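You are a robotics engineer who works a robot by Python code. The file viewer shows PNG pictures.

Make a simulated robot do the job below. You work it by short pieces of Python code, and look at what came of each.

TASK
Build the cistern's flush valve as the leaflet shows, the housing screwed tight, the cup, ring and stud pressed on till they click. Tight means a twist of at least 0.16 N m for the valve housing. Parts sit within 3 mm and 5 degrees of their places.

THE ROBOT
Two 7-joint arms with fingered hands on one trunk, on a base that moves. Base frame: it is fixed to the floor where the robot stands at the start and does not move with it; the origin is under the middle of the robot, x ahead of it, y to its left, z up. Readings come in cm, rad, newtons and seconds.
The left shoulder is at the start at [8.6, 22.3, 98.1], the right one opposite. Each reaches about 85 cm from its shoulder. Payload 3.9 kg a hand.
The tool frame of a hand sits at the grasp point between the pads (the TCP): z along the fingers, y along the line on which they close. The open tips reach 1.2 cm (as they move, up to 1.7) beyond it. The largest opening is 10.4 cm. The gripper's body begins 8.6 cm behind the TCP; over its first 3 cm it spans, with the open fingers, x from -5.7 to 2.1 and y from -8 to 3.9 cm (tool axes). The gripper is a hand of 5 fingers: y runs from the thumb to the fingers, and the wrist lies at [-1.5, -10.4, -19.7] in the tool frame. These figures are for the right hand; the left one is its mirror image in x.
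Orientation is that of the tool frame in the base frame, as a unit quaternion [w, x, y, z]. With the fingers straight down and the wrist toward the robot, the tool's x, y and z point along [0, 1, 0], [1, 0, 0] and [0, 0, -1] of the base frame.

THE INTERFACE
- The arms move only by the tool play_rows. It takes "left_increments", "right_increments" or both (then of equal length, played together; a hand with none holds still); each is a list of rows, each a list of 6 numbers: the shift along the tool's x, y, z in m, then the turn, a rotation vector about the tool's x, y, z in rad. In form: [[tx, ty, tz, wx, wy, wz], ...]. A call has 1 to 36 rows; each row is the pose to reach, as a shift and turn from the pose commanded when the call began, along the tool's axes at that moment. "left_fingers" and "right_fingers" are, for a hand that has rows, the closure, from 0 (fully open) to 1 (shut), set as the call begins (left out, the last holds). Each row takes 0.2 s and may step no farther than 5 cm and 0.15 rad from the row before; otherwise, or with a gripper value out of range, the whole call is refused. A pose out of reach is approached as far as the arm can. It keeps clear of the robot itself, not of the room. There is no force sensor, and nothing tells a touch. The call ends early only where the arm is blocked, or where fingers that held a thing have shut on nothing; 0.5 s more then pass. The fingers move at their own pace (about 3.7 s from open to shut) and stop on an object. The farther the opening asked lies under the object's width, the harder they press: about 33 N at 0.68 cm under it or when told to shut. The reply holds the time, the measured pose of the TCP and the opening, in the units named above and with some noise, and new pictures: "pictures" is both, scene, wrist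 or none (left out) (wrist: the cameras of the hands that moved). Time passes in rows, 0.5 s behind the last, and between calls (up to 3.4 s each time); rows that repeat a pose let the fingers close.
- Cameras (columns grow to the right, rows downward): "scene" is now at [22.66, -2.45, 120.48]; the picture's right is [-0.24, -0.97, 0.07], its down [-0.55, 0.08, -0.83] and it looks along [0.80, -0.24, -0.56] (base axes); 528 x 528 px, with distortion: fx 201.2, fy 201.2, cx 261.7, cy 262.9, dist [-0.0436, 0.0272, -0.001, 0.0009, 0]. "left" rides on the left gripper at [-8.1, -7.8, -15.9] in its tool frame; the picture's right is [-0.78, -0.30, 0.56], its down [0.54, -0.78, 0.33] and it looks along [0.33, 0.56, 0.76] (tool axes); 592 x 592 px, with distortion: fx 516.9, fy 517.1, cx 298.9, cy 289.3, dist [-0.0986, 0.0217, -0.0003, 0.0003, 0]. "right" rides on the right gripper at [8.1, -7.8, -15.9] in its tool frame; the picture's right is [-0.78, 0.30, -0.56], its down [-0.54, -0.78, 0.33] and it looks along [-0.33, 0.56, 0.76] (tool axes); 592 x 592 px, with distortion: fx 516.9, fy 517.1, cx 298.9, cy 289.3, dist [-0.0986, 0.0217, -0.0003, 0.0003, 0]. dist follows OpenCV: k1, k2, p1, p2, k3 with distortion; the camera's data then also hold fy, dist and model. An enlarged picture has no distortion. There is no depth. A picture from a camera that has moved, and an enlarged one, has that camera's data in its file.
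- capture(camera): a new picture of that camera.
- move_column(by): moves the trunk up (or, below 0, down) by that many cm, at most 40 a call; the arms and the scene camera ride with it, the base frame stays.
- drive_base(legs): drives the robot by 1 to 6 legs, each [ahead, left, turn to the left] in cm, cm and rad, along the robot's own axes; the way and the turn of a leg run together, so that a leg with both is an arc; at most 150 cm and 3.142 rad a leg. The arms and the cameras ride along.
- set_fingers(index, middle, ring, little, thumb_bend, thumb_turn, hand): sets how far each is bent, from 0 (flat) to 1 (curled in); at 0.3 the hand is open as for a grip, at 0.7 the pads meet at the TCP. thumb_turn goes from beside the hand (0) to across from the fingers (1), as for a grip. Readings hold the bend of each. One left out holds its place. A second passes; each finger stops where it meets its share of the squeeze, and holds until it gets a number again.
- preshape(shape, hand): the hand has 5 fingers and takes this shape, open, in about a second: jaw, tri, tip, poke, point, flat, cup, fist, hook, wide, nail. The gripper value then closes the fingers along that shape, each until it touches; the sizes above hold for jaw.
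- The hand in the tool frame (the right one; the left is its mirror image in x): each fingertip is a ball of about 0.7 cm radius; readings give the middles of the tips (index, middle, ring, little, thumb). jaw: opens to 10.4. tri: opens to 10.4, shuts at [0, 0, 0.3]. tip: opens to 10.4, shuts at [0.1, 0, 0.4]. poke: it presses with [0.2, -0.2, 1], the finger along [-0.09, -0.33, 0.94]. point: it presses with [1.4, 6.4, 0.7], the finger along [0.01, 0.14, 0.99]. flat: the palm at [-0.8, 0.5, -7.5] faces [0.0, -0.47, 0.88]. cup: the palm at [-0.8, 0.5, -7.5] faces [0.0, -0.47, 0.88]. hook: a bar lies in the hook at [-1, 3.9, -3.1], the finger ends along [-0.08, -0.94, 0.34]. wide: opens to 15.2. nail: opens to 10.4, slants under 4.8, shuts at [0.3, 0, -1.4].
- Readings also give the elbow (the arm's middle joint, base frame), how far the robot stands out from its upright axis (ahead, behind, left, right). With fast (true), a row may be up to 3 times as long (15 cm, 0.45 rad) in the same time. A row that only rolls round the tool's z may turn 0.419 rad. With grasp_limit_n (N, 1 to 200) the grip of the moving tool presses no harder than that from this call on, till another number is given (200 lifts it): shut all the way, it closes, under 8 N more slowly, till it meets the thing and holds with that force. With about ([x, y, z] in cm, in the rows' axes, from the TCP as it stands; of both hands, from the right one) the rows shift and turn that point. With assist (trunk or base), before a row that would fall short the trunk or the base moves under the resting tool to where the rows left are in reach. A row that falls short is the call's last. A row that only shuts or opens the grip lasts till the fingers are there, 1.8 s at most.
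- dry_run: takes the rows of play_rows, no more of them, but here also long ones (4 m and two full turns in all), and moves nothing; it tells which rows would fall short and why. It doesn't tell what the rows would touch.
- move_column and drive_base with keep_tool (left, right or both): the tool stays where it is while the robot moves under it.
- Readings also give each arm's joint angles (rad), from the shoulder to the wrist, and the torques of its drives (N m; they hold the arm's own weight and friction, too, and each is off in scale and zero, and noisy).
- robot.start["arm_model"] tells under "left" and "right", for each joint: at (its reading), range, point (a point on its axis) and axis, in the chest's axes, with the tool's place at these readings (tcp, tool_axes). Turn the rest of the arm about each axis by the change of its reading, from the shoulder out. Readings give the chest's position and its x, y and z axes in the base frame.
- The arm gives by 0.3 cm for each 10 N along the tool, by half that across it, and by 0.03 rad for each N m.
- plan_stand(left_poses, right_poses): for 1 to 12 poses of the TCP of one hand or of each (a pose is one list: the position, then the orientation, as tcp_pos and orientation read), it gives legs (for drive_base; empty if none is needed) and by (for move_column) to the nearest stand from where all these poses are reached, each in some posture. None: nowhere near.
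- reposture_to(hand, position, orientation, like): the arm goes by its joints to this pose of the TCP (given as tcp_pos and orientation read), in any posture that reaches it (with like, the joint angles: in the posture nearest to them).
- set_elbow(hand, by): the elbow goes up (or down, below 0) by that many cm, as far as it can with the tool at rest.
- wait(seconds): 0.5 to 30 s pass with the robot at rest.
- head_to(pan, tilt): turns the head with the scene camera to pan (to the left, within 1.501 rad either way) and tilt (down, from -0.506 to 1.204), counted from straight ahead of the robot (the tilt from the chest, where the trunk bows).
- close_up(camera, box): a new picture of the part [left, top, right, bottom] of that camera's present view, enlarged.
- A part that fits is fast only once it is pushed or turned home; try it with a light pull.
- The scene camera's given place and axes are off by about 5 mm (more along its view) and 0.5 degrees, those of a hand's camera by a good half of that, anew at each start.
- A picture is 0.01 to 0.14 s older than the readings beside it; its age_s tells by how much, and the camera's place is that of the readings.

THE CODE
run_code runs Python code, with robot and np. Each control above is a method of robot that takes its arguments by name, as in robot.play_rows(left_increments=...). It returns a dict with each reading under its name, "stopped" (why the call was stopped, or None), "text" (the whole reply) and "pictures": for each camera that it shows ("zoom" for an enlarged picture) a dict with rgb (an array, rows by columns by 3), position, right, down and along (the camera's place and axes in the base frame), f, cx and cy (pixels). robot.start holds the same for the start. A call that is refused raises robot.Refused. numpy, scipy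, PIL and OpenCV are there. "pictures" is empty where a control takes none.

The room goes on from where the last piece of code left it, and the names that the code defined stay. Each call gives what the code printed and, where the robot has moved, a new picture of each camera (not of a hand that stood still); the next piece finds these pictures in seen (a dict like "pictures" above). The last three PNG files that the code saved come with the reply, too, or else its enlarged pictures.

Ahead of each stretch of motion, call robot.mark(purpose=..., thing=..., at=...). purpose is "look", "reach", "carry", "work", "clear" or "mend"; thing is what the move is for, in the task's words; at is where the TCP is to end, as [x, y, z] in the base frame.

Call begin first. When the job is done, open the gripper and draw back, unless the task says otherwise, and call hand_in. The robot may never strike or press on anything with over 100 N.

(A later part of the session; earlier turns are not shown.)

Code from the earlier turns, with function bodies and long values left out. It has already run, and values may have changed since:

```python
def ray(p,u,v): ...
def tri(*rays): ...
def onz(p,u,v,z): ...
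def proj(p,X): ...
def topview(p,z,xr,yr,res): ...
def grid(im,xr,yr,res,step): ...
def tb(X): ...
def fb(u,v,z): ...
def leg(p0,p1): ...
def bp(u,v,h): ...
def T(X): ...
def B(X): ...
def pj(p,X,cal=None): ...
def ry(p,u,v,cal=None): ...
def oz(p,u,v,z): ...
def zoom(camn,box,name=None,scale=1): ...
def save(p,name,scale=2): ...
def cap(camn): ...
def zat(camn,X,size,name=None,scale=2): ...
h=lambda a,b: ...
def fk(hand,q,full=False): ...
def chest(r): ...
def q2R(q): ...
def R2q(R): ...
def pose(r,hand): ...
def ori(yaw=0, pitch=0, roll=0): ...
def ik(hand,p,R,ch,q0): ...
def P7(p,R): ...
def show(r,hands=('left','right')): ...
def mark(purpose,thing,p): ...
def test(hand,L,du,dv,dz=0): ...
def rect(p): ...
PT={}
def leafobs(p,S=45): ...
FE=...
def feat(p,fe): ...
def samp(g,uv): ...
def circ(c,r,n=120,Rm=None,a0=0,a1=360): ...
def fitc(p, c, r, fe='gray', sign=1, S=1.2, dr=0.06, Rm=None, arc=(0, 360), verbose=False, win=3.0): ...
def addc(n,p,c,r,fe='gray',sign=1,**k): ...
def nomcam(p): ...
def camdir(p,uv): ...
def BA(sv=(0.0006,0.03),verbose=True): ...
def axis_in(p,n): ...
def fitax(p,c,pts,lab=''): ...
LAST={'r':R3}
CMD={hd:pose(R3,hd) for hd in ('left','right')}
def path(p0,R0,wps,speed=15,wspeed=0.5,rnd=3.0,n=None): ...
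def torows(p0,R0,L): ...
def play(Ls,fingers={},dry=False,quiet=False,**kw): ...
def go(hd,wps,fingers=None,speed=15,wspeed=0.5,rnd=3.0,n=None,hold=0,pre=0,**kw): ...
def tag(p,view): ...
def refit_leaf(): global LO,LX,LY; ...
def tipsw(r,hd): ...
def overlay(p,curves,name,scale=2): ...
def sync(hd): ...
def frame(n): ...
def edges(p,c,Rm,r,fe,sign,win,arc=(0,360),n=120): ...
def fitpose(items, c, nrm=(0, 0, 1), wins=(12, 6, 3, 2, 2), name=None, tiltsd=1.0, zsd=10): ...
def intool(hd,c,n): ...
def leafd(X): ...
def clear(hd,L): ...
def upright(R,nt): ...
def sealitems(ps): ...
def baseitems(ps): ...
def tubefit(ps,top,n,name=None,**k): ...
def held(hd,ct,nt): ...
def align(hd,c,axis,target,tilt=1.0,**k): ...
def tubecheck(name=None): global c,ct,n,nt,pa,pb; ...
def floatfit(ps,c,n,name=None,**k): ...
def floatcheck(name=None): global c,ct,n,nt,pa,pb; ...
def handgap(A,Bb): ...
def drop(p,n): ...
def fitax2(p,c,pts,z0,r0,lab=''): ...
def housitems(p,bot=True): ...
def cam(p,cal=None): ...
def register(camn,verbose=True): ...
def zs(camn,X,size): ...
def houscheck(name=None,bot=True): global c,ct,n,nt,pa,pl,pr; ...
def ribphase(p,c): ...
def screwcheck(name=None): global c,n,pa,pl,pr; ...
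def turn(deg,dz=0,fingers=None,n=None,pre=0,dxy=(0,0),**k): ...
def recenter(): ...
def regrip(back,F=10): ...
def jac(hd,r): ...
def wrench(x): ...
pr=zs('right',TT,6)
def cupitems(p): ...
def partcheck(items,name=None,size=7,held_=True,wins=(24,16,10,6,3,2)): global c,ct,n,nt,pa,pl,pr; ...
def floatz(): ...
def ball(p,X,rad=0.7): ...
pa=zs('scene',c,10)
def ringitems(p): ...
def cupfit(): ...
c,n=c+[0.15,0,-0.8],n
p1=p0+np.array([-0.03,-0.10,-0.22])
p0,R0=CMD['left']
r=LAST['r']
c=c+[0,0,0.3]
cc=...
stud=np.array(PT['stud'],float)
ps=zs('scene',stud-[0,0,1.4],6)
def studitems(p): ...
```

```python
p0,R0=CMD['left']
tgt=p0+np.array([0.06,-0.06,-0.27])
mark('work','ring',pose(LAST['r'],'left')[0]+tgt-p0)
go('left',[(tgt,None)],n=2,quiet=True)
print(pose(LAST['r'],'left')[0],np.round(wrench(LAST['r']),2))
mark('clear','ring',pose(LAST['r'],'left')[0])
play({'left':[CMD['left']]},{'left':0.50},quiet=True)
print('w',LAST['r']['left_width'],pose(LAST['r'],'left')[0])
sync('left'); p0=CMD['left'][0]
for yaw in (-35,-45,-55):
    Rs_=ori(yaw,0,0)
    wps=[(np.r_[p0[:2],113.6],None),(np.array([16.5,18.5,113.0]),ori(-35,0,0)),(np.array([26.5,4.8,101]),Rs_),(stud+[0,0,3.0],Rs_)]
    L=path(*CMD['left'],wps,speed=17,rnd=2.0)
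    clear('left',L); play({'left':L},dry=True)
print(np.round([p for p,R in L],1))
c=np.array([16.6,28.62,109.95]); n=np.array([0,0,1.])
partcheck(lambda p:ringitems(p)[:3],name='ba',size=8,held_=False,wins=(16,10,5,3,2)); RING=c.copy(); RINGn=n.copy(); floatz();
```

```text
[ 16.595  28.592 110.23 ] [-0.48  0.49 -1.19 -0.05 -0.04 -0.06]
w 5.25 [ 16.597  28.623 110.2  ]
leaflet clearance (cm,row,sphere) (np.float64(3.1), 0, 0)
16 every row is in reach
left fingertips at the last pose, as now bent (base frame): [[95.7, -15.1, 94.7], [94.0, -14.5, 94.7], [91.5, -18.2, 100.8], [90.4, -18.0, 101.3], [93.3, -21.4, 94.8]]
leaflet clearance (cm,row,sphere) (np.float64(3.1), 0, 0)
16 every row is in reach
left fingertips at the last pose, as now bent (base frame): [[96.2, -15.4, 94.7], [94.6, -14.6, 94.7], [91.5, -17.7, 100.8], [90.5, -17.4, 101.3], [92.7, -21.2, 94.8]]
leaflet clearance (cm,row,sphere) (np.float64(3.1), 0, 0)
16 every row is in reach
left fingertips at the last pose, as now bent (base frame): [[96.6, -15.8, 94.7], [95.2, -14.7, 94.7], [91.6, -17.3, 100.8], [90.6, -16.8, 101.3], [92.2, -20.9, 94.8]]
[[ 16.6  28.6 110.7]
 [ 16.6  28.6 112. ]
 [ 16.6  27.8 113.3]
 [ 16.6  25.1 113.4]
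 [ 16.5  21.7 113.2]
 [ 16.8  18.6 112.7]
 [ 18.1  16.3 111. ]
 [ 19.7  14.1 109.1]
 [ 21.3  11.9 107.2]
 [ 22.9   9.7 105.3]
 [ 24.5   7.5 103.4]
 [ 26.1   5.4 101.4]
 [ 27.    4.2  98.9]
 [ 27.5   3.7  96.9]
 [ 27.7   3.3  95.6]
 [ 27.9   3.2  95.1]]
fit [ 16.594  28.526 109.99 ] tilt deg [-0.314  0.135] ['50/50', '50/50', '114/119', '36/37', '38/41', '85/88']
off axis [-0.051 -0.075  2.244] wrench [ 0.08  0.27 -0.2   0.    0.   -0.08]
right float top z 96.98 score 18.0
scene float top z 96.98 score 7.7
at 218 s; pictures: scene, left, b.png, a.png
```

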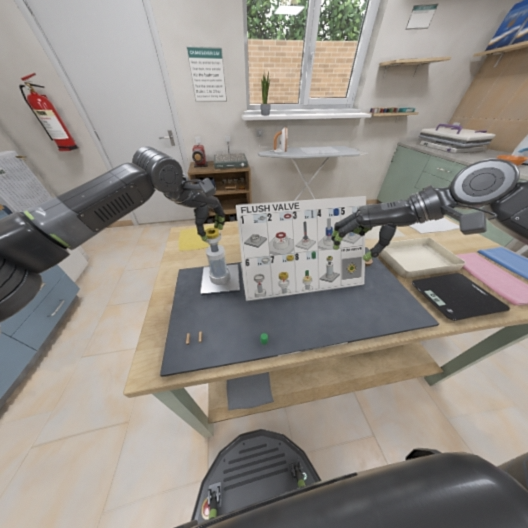

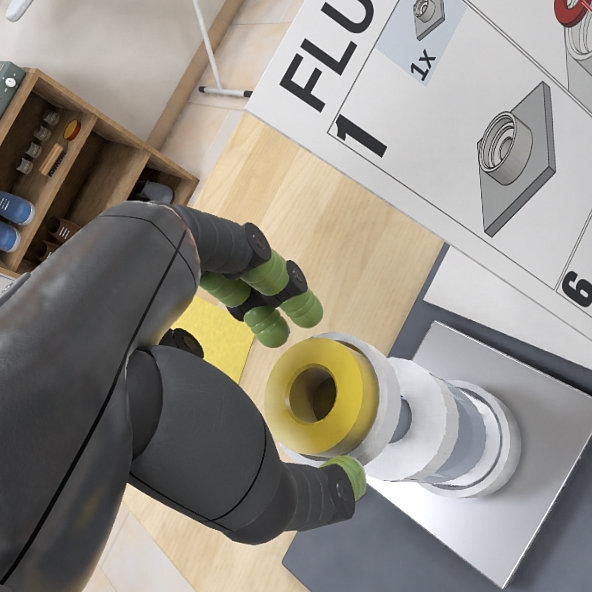

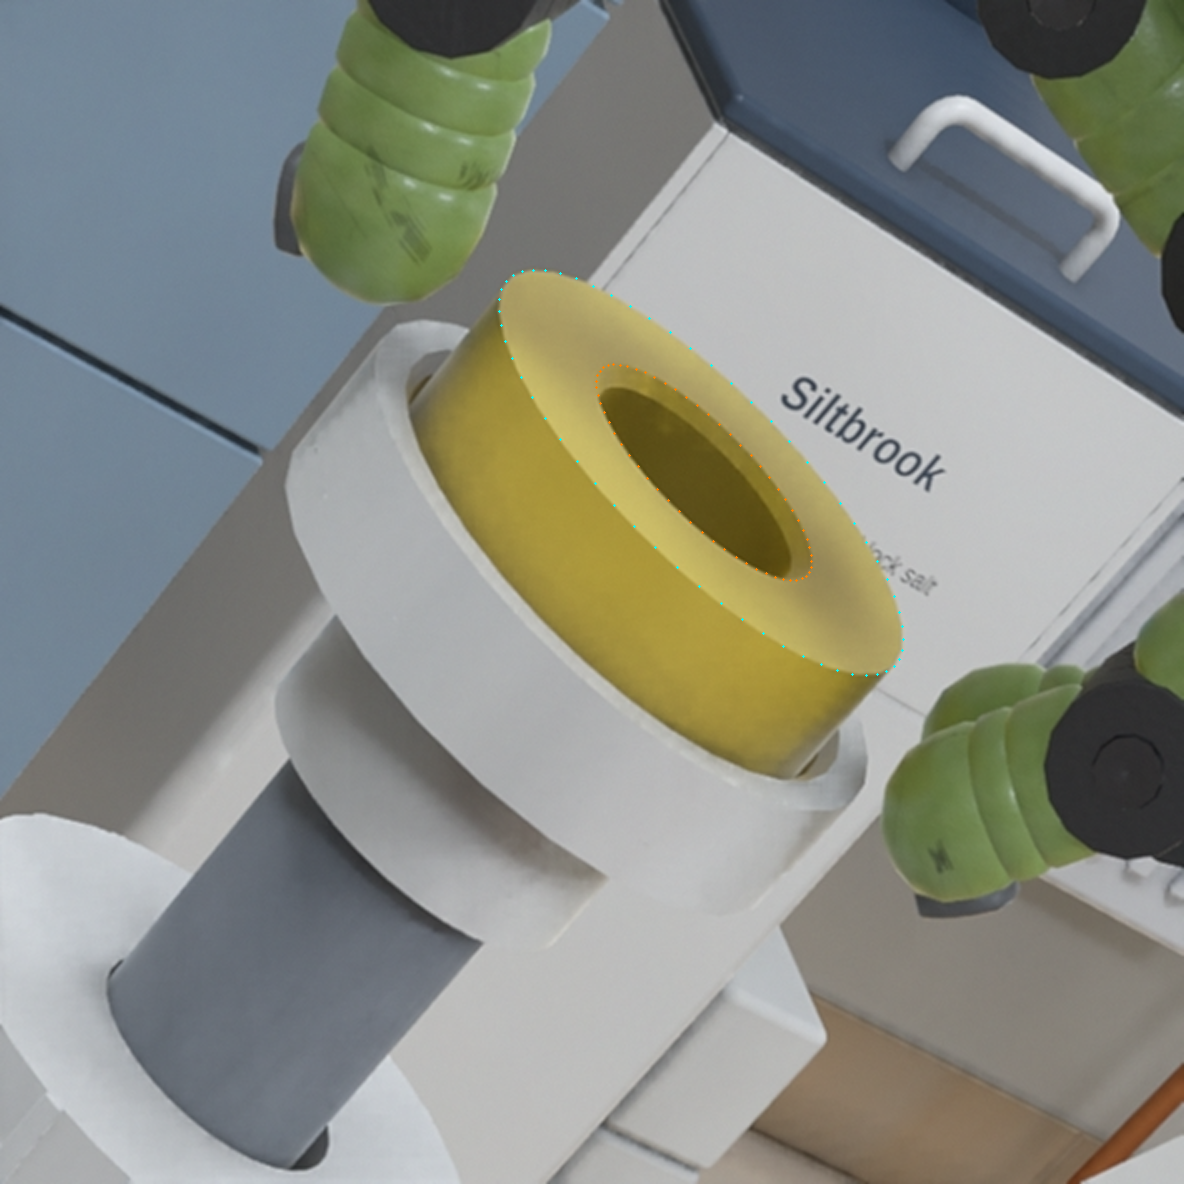

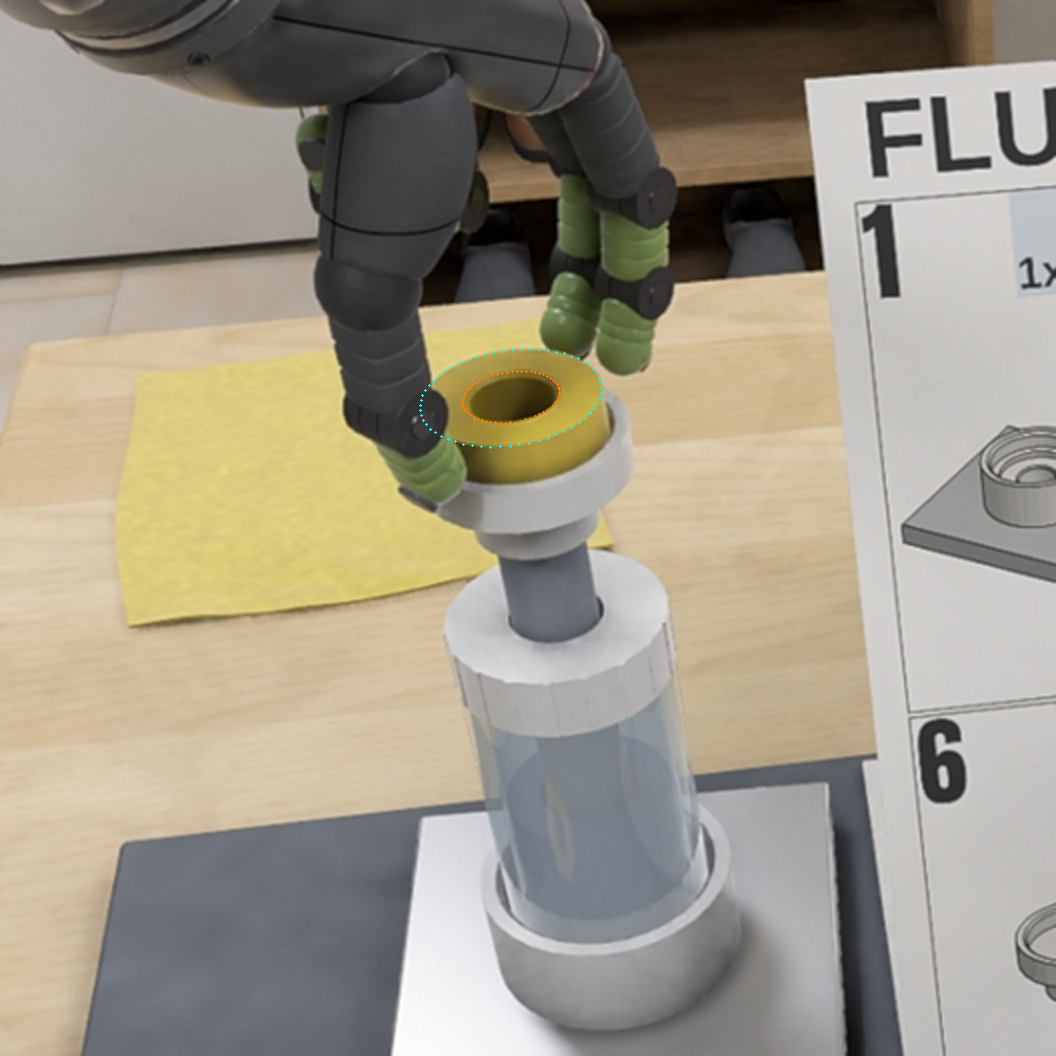

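```python
Rs_=ori(-35,0,0)
wps=[(np.r_[p0[:2],113.6],None),(np.array([16.5,18.5,113.0]),Rs_),(np.array([26.5,4.8,101]),Rs_),(stud+[0,0,2.6],Rs_)]
L=path(*CMD['left'],wps,speed=17,rnd=2.0)
mark('reach','stud',stud)
play({'left':L},quiet=True)
r=LAST['r']; print(pose(r,'left')[0],r['left_width'],r['stopped']); show(r,['left'])
pl=zat('left',stud-[0,0,1.4],4.5)
c,n=fitpose(studitems(pl),stud,(0,0,1),tiltsd=1e-4,name='a',wins=(40,24,16,10,6,3,2))
```

```text
[27.954  3.219 94.65 ] 5.24 None
t 221.5 stopped None {"left joints allow a turn about the tool's z of": [3.84, -1.92]}
left [27.954  3.219 94.65 ] ypr [-35.13  -0.25   0.2 ] w 5.24 tri bend [0.5, 0.5, 0.95, 0.96, 0.5, 1.0]
  tips [[-0.94, 3.27, 0.39], [0.9, 3.33, 0.4], [2.45, -0.67, -5.62], [3.62, -0.8, -6.19], [-0.03, -3.33, 0.3]]
  q [1.461, 0.279, -1.656, 2.11, 0.785, -1.321, 1.292] tau [13.89, 0.15, 5.56, 0.11, -0.75, 0.23, -0.02] elbow [ -9.363   0.826 116.22 ]
chest [ 21.248 -34.229 120.49 ] [-0.395  0.918 -0.021] trunk [-31.8, 7.3] base [ 20.793 -31.785] 1.977
fit [27.74   3.248 91.611] tilt deg [ 0.    -0.002] ['30/34', '50/50', '33/50']
at 222 s; pictures: scene, left, a.png
```

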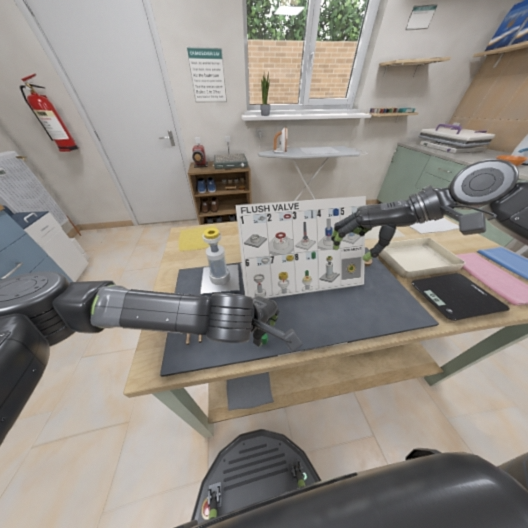

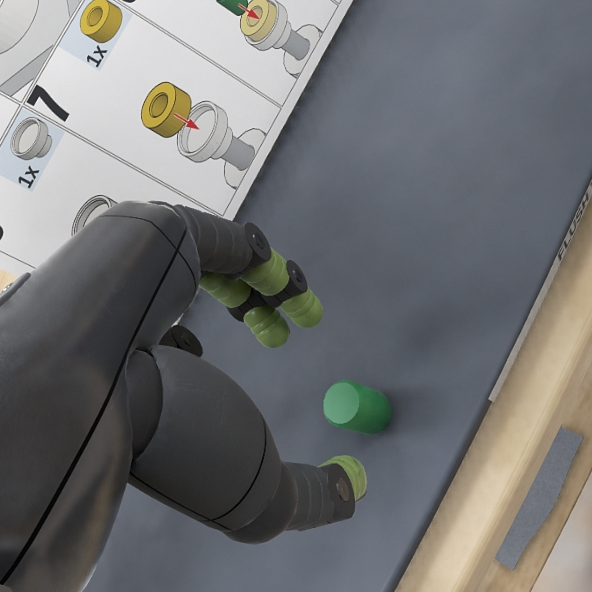

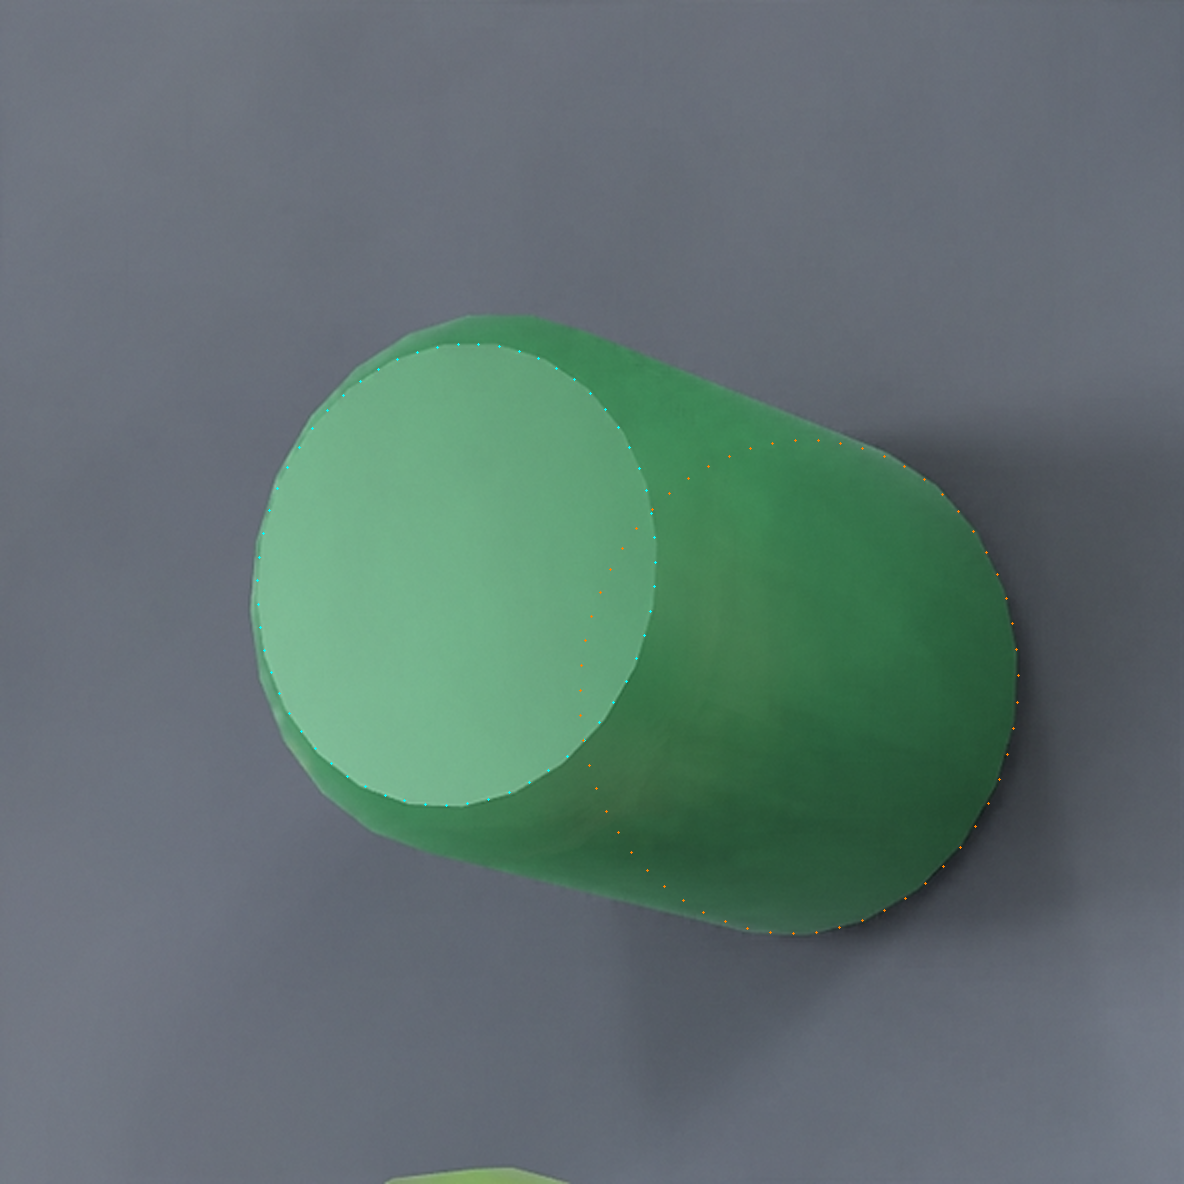

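```python
def studitems(p): return [(p,0,0.84,'gray',0,'near'),(p,-0.16,1.0,'green',1,'far'),(p,-2.8,1.0,'green',1,'near')]
c,n=fitpose(studitems(pl),c,(0,0,1),tiltsd=1e-4,wins=(10,6,3,2))
print(c)
Rs_=ori(-35,1.9,0)
off=pose(LAST['r'],'left')[0]-CMD['left'][0]; print('off',off)
st=np.array([27.77,3.10,91.87]) if abs(c[2]-91.87)>0.15 else c.copy()
tg=st+[0,0,-0.2]-Rs_@np.array([0,-0.12,0.35])
mark('reach','stud',tg)
go('left',[(tg-off,Rs_)],fingers=0.68,speed=5,quiet=True)
r=LAST['r']; print(pose(r,'left')[0],r['left_width'],r['stopped'],r['left_fingertips'])
for i in range(2):
    pl=zat('left',c-[0,0,0.6],7)
    c,n=fitpose(studitems(pl),c,(0,0,1),tiltsd=1e-4,wins=(20,16,10,6,3,2))
intool('left',c,n)
tp=tipsw(r,'left'); print(tp[[0,1,4]]-c)
overlay(pl,[circ(c,0.84,60),circ(c-[0,0,2.8],1.0,60)]+[ball(pl,tp[k]) for k in (0,1,4)],'a')
pa=zs('scene',c,10); overlay(pa,[circ(c,0.84,60)]+[ball(pa,tp[k]) for k in (0,1,4)],'b')
```

```text
fit [27.745  3.232 91.607] tilt deg [ 0.    -0.001] ['36/47', '47/50', '47/50']
[27.745  3.232 91.607]
off [ 0.101  0.011 -0.1  ]
[27.802  3.    91.93 ] 3.09 None [[-0.91, 2.41, 0.4], [0.96, 2.37, 0.39], [2.51, -0.69, -5.49], [3.62, -0.8, -6.19], [-0.01, -2.4, 0.29]]
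fit [27.802  3.388 91.756] tilt deg [-0. -0.] ['43/49', '44/47', '49/50']
fit [27.801  3.39  91.755] tilt deg [-0. -0.] ['42/49', '44/48', '49/50']
in tool [0.226 0.312 0.185] [-0.     0.032 -0.999]
[[ 2.141  1.063 -0.147]
 [ 0.591  2.109 -0.139]
 [-1.37  -2.347 -0.192]]
at 223 s; pictures: scene, left, a.png, b.png
```

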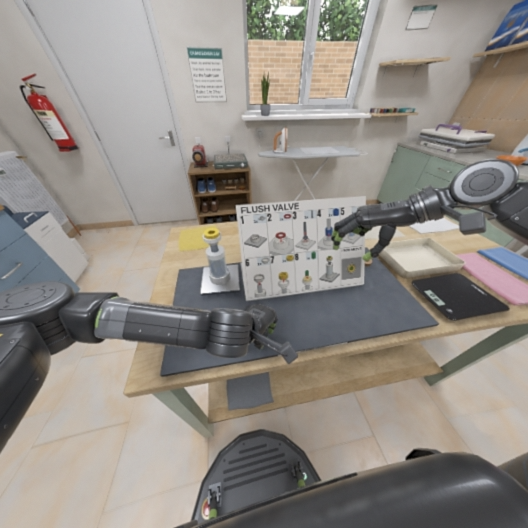

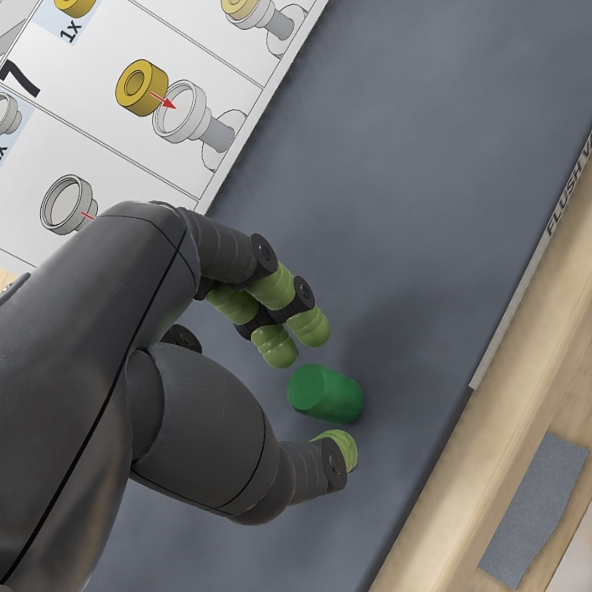

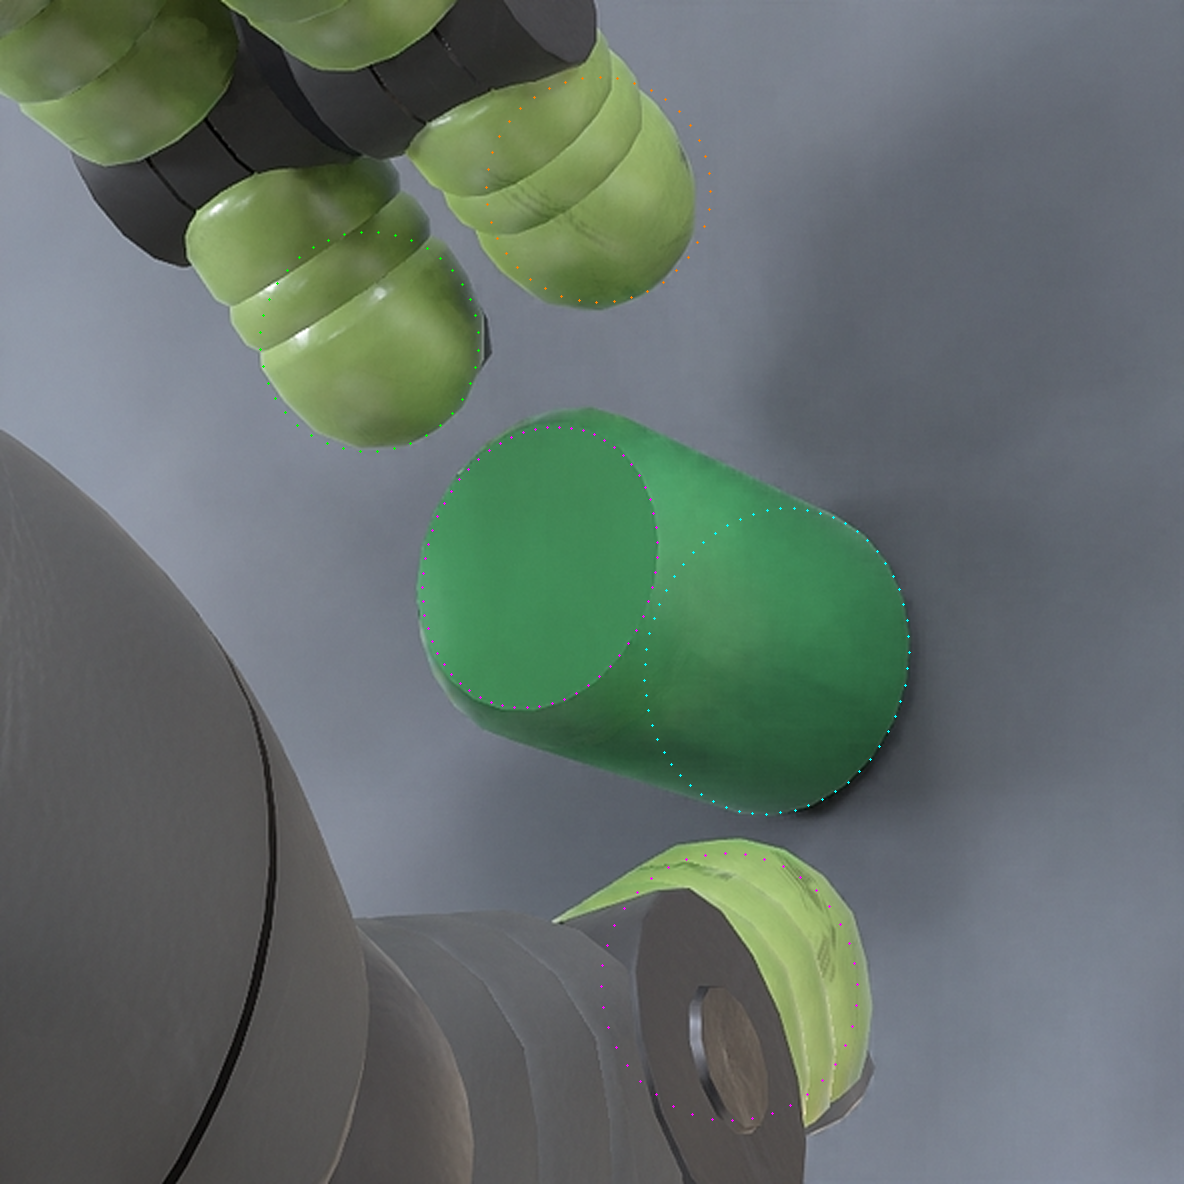

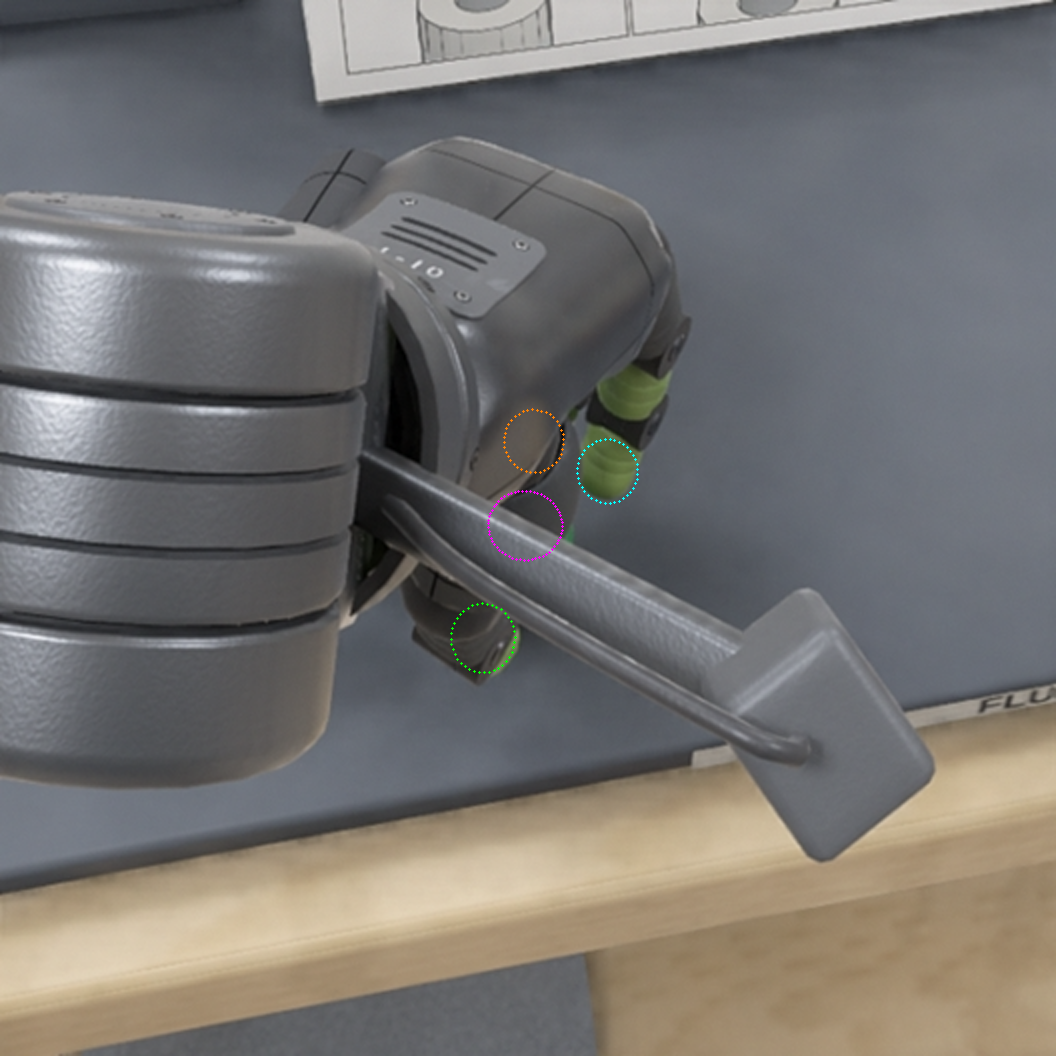

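```python
p0,R0=CMD['left']
d=np.array([-0.03,0.27,-0.04])
mark('reach','stud',pose(LAST['r'],'left')[0]+d)
play({'left':[(p0+d,R0)]},{'left':0.74},quiet=True)
pl=zat('left',c-[0,0,0.6],7)
c,n=fitpose(studitems(pl),c,(0,0,1),tiltsd=1e-4,wins=(20,16,10,6,3,2)); a_,_=intool('left',c,n)
if abs(a_[0])<0.2 and abs(a_[1]-0.08)<0.25:
    play({'left':[CMD['left']]},{'left':1.0},quiet=True,grasp_limit_n=10)
r=LAST['r']; print(pose(r,'left')[0],r['left_width'],r['stopped'],r['left_fingertips'])
pl=zat('left',c-[0,0,0.6],7)
c,n=fitpose([(pl,0,0.84,'gray',0,'all'),(pl,-2.8,1.0,'green',1,(0,80))],c,(0,0,1),tiltsd=0.02,zsd=0.05,wins=(24,16,10,6,3,2))
ct,nt=intool('left',c,n)
tp=tipsw(r,'left'); print(tp[[0,1,4]]-c)
overlay(pl,[circ(c,0.84,60,frame(n)),circ(c-n*2.8,1.0,60,frame(n))]+[ball(pl,tp[k]) for k in (0,1,4)],'a')
```

```text
fit [27.696  3.287 91.712] tilt deg [-0.    -0.001] ['35/47', '37/41', '45/47']
in tool [-0.058 -0.024  0.438] [-0.     0.032 -0.999]
[27.65   3.319 92.16 ] 0.97 None [[-0.9, 1.19, 0.33], [0.95, 1.08, 0.43], [2.47, -0.64, -6.17], [3.55, -0.86, -6.6], [0.1, -1.63, 0.28]]
fit [27.69   3.075 92.018] tilt deg [ 0.639 -1.021] ['95/110', '26/26']
in tool [-0.173 -0.18   0.136] [-0.02   0.024 -1.   ]
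[[ 1.388  0.704 -0.149]
 [-0.185  1.685 -0.253]
 [-1.056 -1.022 -0.191]]
at 226 s; pictures: scene, left, a.png
```

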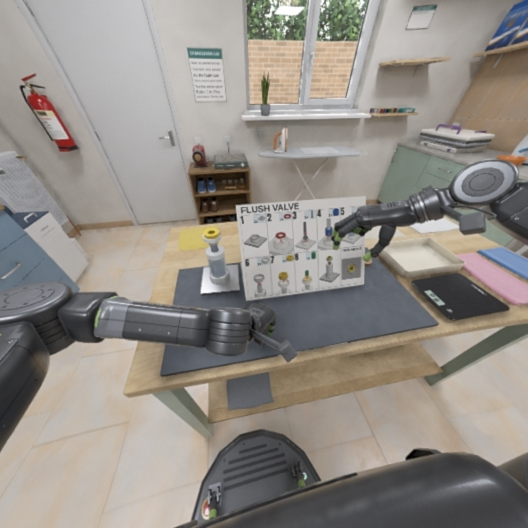

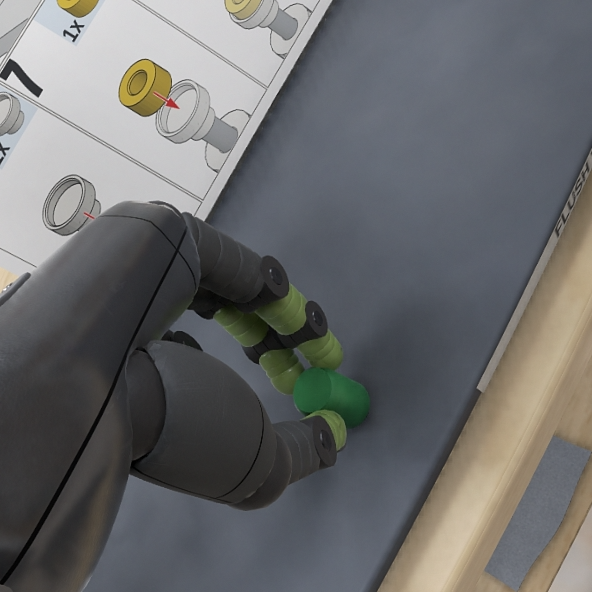

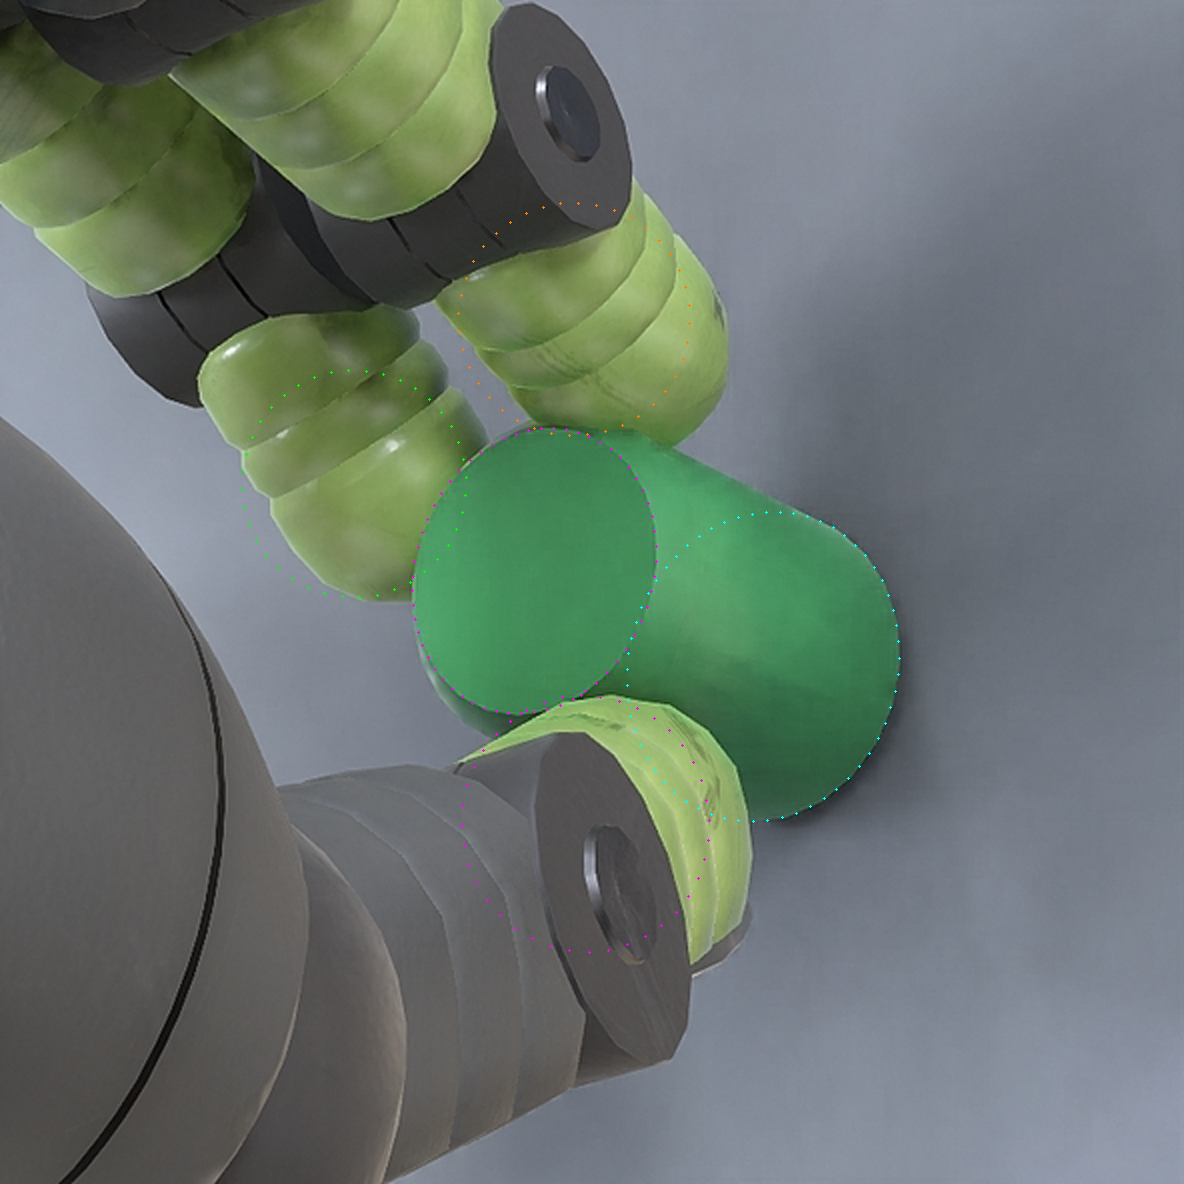

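```python
ct=np.array([-0.08,-0.15,0.15]); nt=Rs_.T@np.array([0,0,1.])
top=RING+[0,0,0.8+2.8]
tg=top-Rs_@ct
p0=CMD['left'][0]
wps=[(p0+[-0.2,0.2,6],None),(np.array([16.8,17.5,114.3]),Rs_),(tg+[0,0,1.2],Rs_),(tg,Rs_)]
L=path(*CMD['left'],wps,speed=16,rnd=2.0); clear('left',L); print(np.round([p for p,R in L],1)[-7:])
mark('carry','stud',tg-[0,0,2.6])
play({'left':L},quiet=True)
r=LAST['r']; print(pose(r,'left')[0],r['left_width'],r['stopped'])
for k in ('scene','right','left'): register(k)
c,n=held('left',ct,nt)
pl=zs('left',c-n*1.5,7); pr=zs('right',c-n*2.3,7); pa=zs('scene',c-n*4,7)
for p,nm in ((pl,'c'),(pr,'b'),(pa,'a')): overlay(p,[circ(c,0.84,60,frame(n)),circ(c-n*2.8,1.0,60,frame(n)),circ(RING,1.17,60)],nm)
```

```text
leaflet clearance (cm,row,sphere) (np.float64(3.5), 17, 0)
[[ 17.   17.9 114.1]
 [ 16.7  20.7 114.5]
 [ 16.7  23.6 114.7]
 [ 16.7  26.3 114.8]
 [ 16.6  28.  114.6]
 [ 16.6  28.5 114. ]
 [ 16.6  28.7 113.7]]
[ 16.665  28.768 113.71 ] 1.05 None
fit [16.709 28.649 93.864] tilt deg [-0. -0.] ['69/72', '87/88']
fit [16.784 28.567 93.864] tilt deg [-0. -0.] ['48/50', '45/47']
fit [16.595 28.533 93.864] tilt deg [ 0. -0.] ['57/60', '66/74']
at 230 s; pictures: scene, left, c.png, b.png, a.png
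```

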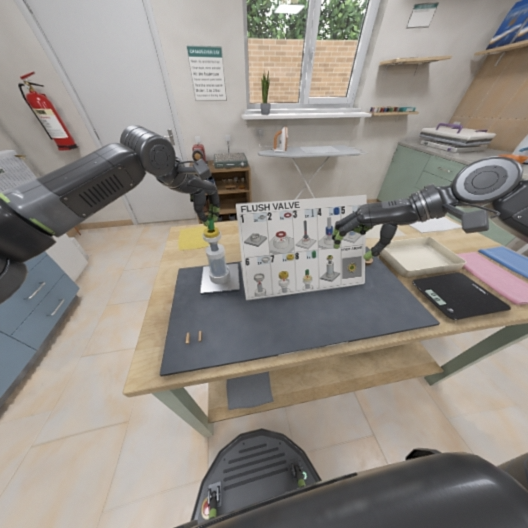

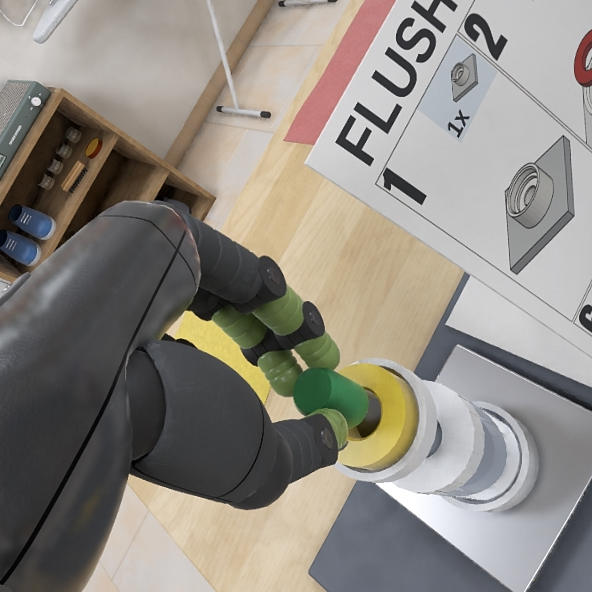

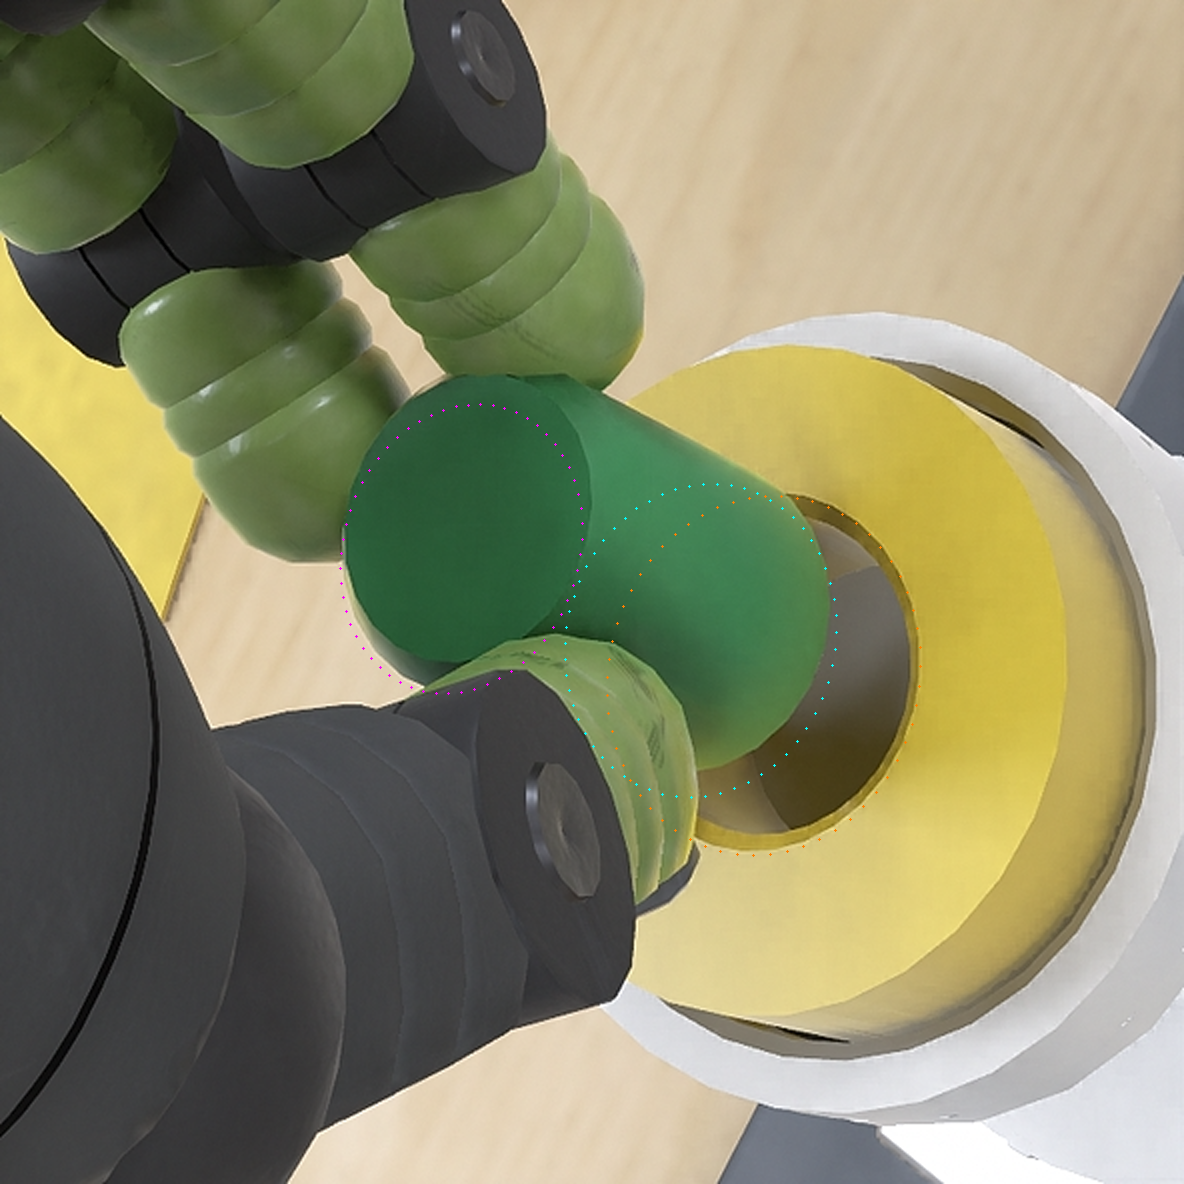

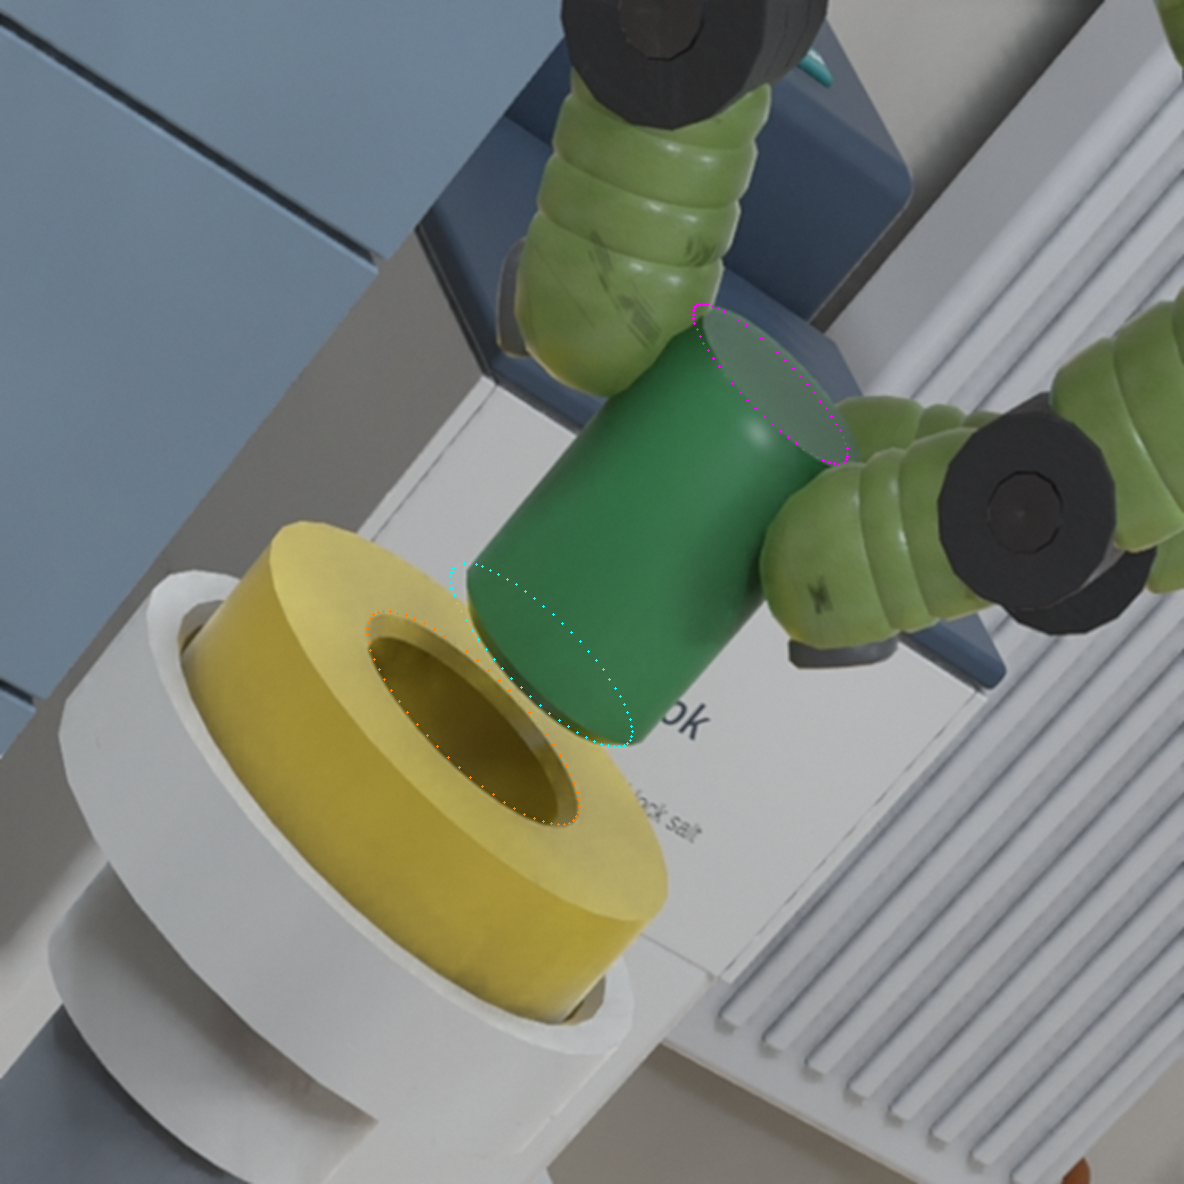

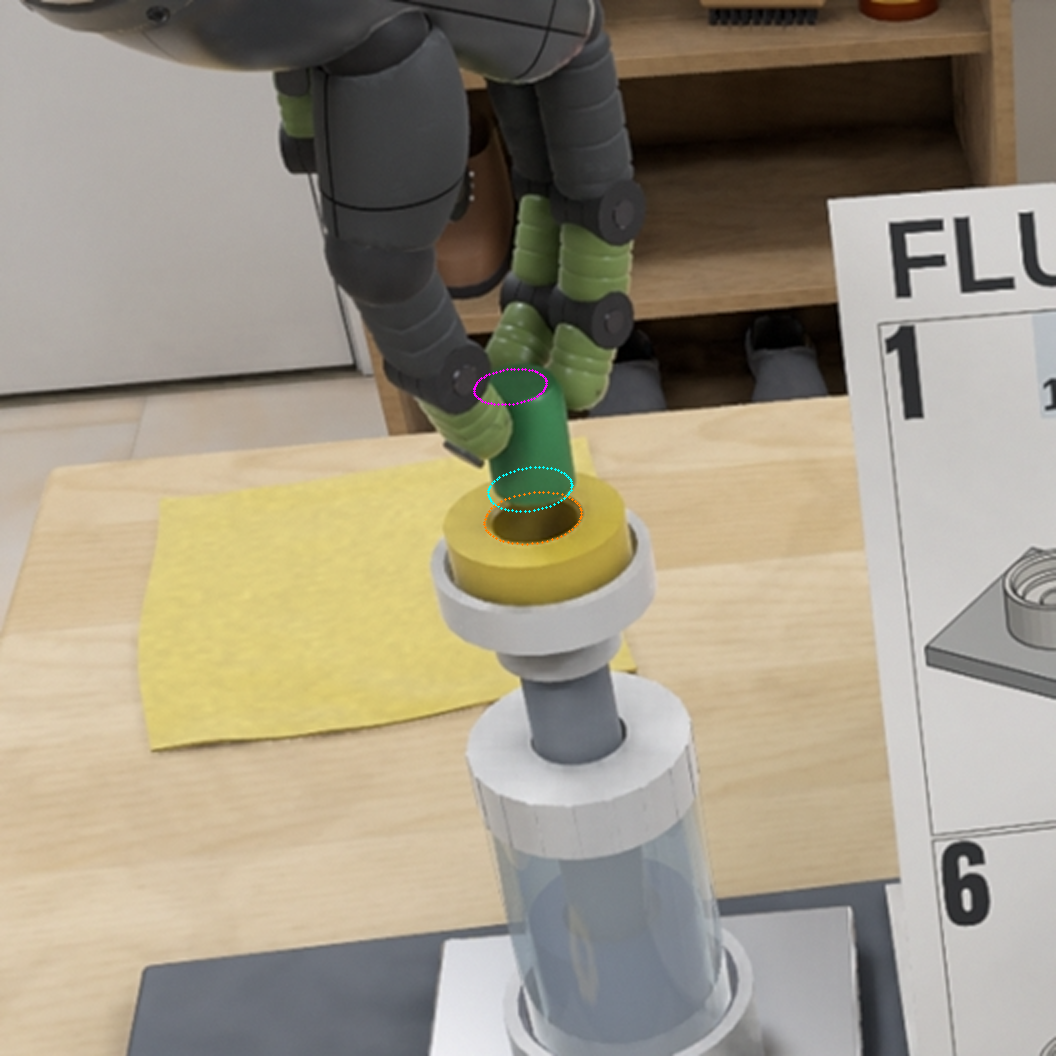

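```python
FE['gr']=lambda a:a[...,1]-a[...,0]
def studcheck(name='cba',bottom=True,wins=(30,20,12,6,3,2)):
    global c,n,pl,pr,pa,cr,nr
    import io,contextlib
    with contextlib.redirect_stdout(io.StringIO()):
        for k in ('scene','right','left'): register(k)
    pl=zs('left',c-n*1.5,7); pr=zs('right',c-n*1.8,7); pa=zs('scene',c-n*4,7)
    it=[]
    for p in (pr,pa): it+=[(p,0,2.20,'gray',0,(-90,90)),(p,-2.2,2.70,'gray',0,'near'),(p,-1.0,2.70,'gray',0,'near')]
    print('ring',end=' '); cr,nr=fitpose(it,RING,RINGn,wins=(16,10,5,3,2),tiltsd=0.003)
    with contextlib.redirect_stdout(io.StringIO()):
        cl,_=fitpose([(pl,0,2.20,'gray',0,(-90,90)),(pl,-1.0,2.70,'gray',0,(-90,90))],cr,nr,wins=(16,10,5,3,2),tiltsd=1e-5,zsd=1e-4)
    pl['shift']=pl['shift']+(cr-cl); print('left reg',cr-cl)
    it=[(pl,0,0.84,'gray',0,'all'),(pr,0,0.84,'gr',0,'all'),(pa,0,0.84,'gray',0,(0,200))]
    if bottom: it+=[(pl,-2.8,1.0,'gr',1,(-30,85)),(pr,-2.8,1.0,'gr',1,(-88,88)),(pa,-2.8,1.0,'gr',1,(-88,88))]
    print('stud',end=' '); c,n=fitpose(it,c,n,wins=wins,name=name,tiltsd=1.0 if bottom else 0.005)
    print('stud bottom - ring top',c-2.8*n-cr,'wrench',np.round(wrench(LAST['r']),2),'w',LAST['r']['left_width'],LAST['r']['stopped'])
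    print(tipsw(LAST['r'],'left')[[0,1,4]]-c)
studcheck()
```

```text
ring fit [ 16.621  28.521 109.991] tilt deg [ 0.257 -0.417] ['56/60', '37/37', '49/49', '58/59', '48/49', '36/37']
left reg [ 0.014 -0.055  0.   ]
stud fit [ 16.843  28.56  113.639] tilt deg [ 1.606 -1.675] ['87/103', '85/88', '32/59', '38/38', '3/7', '9/58']
stud bottom - ring top [0.144 0.121 0.851] wrench [ 0.18  0.33 -0.79  0.02 -0.01  0.01] w 1.05 None
[[ 1.138  0.701 -0.272]
 [-0.323  1.65  -0.324]
 [-1.033 -1.072 -0.289]]
at 230 s; pictures: c.png, b.png, a.png
```

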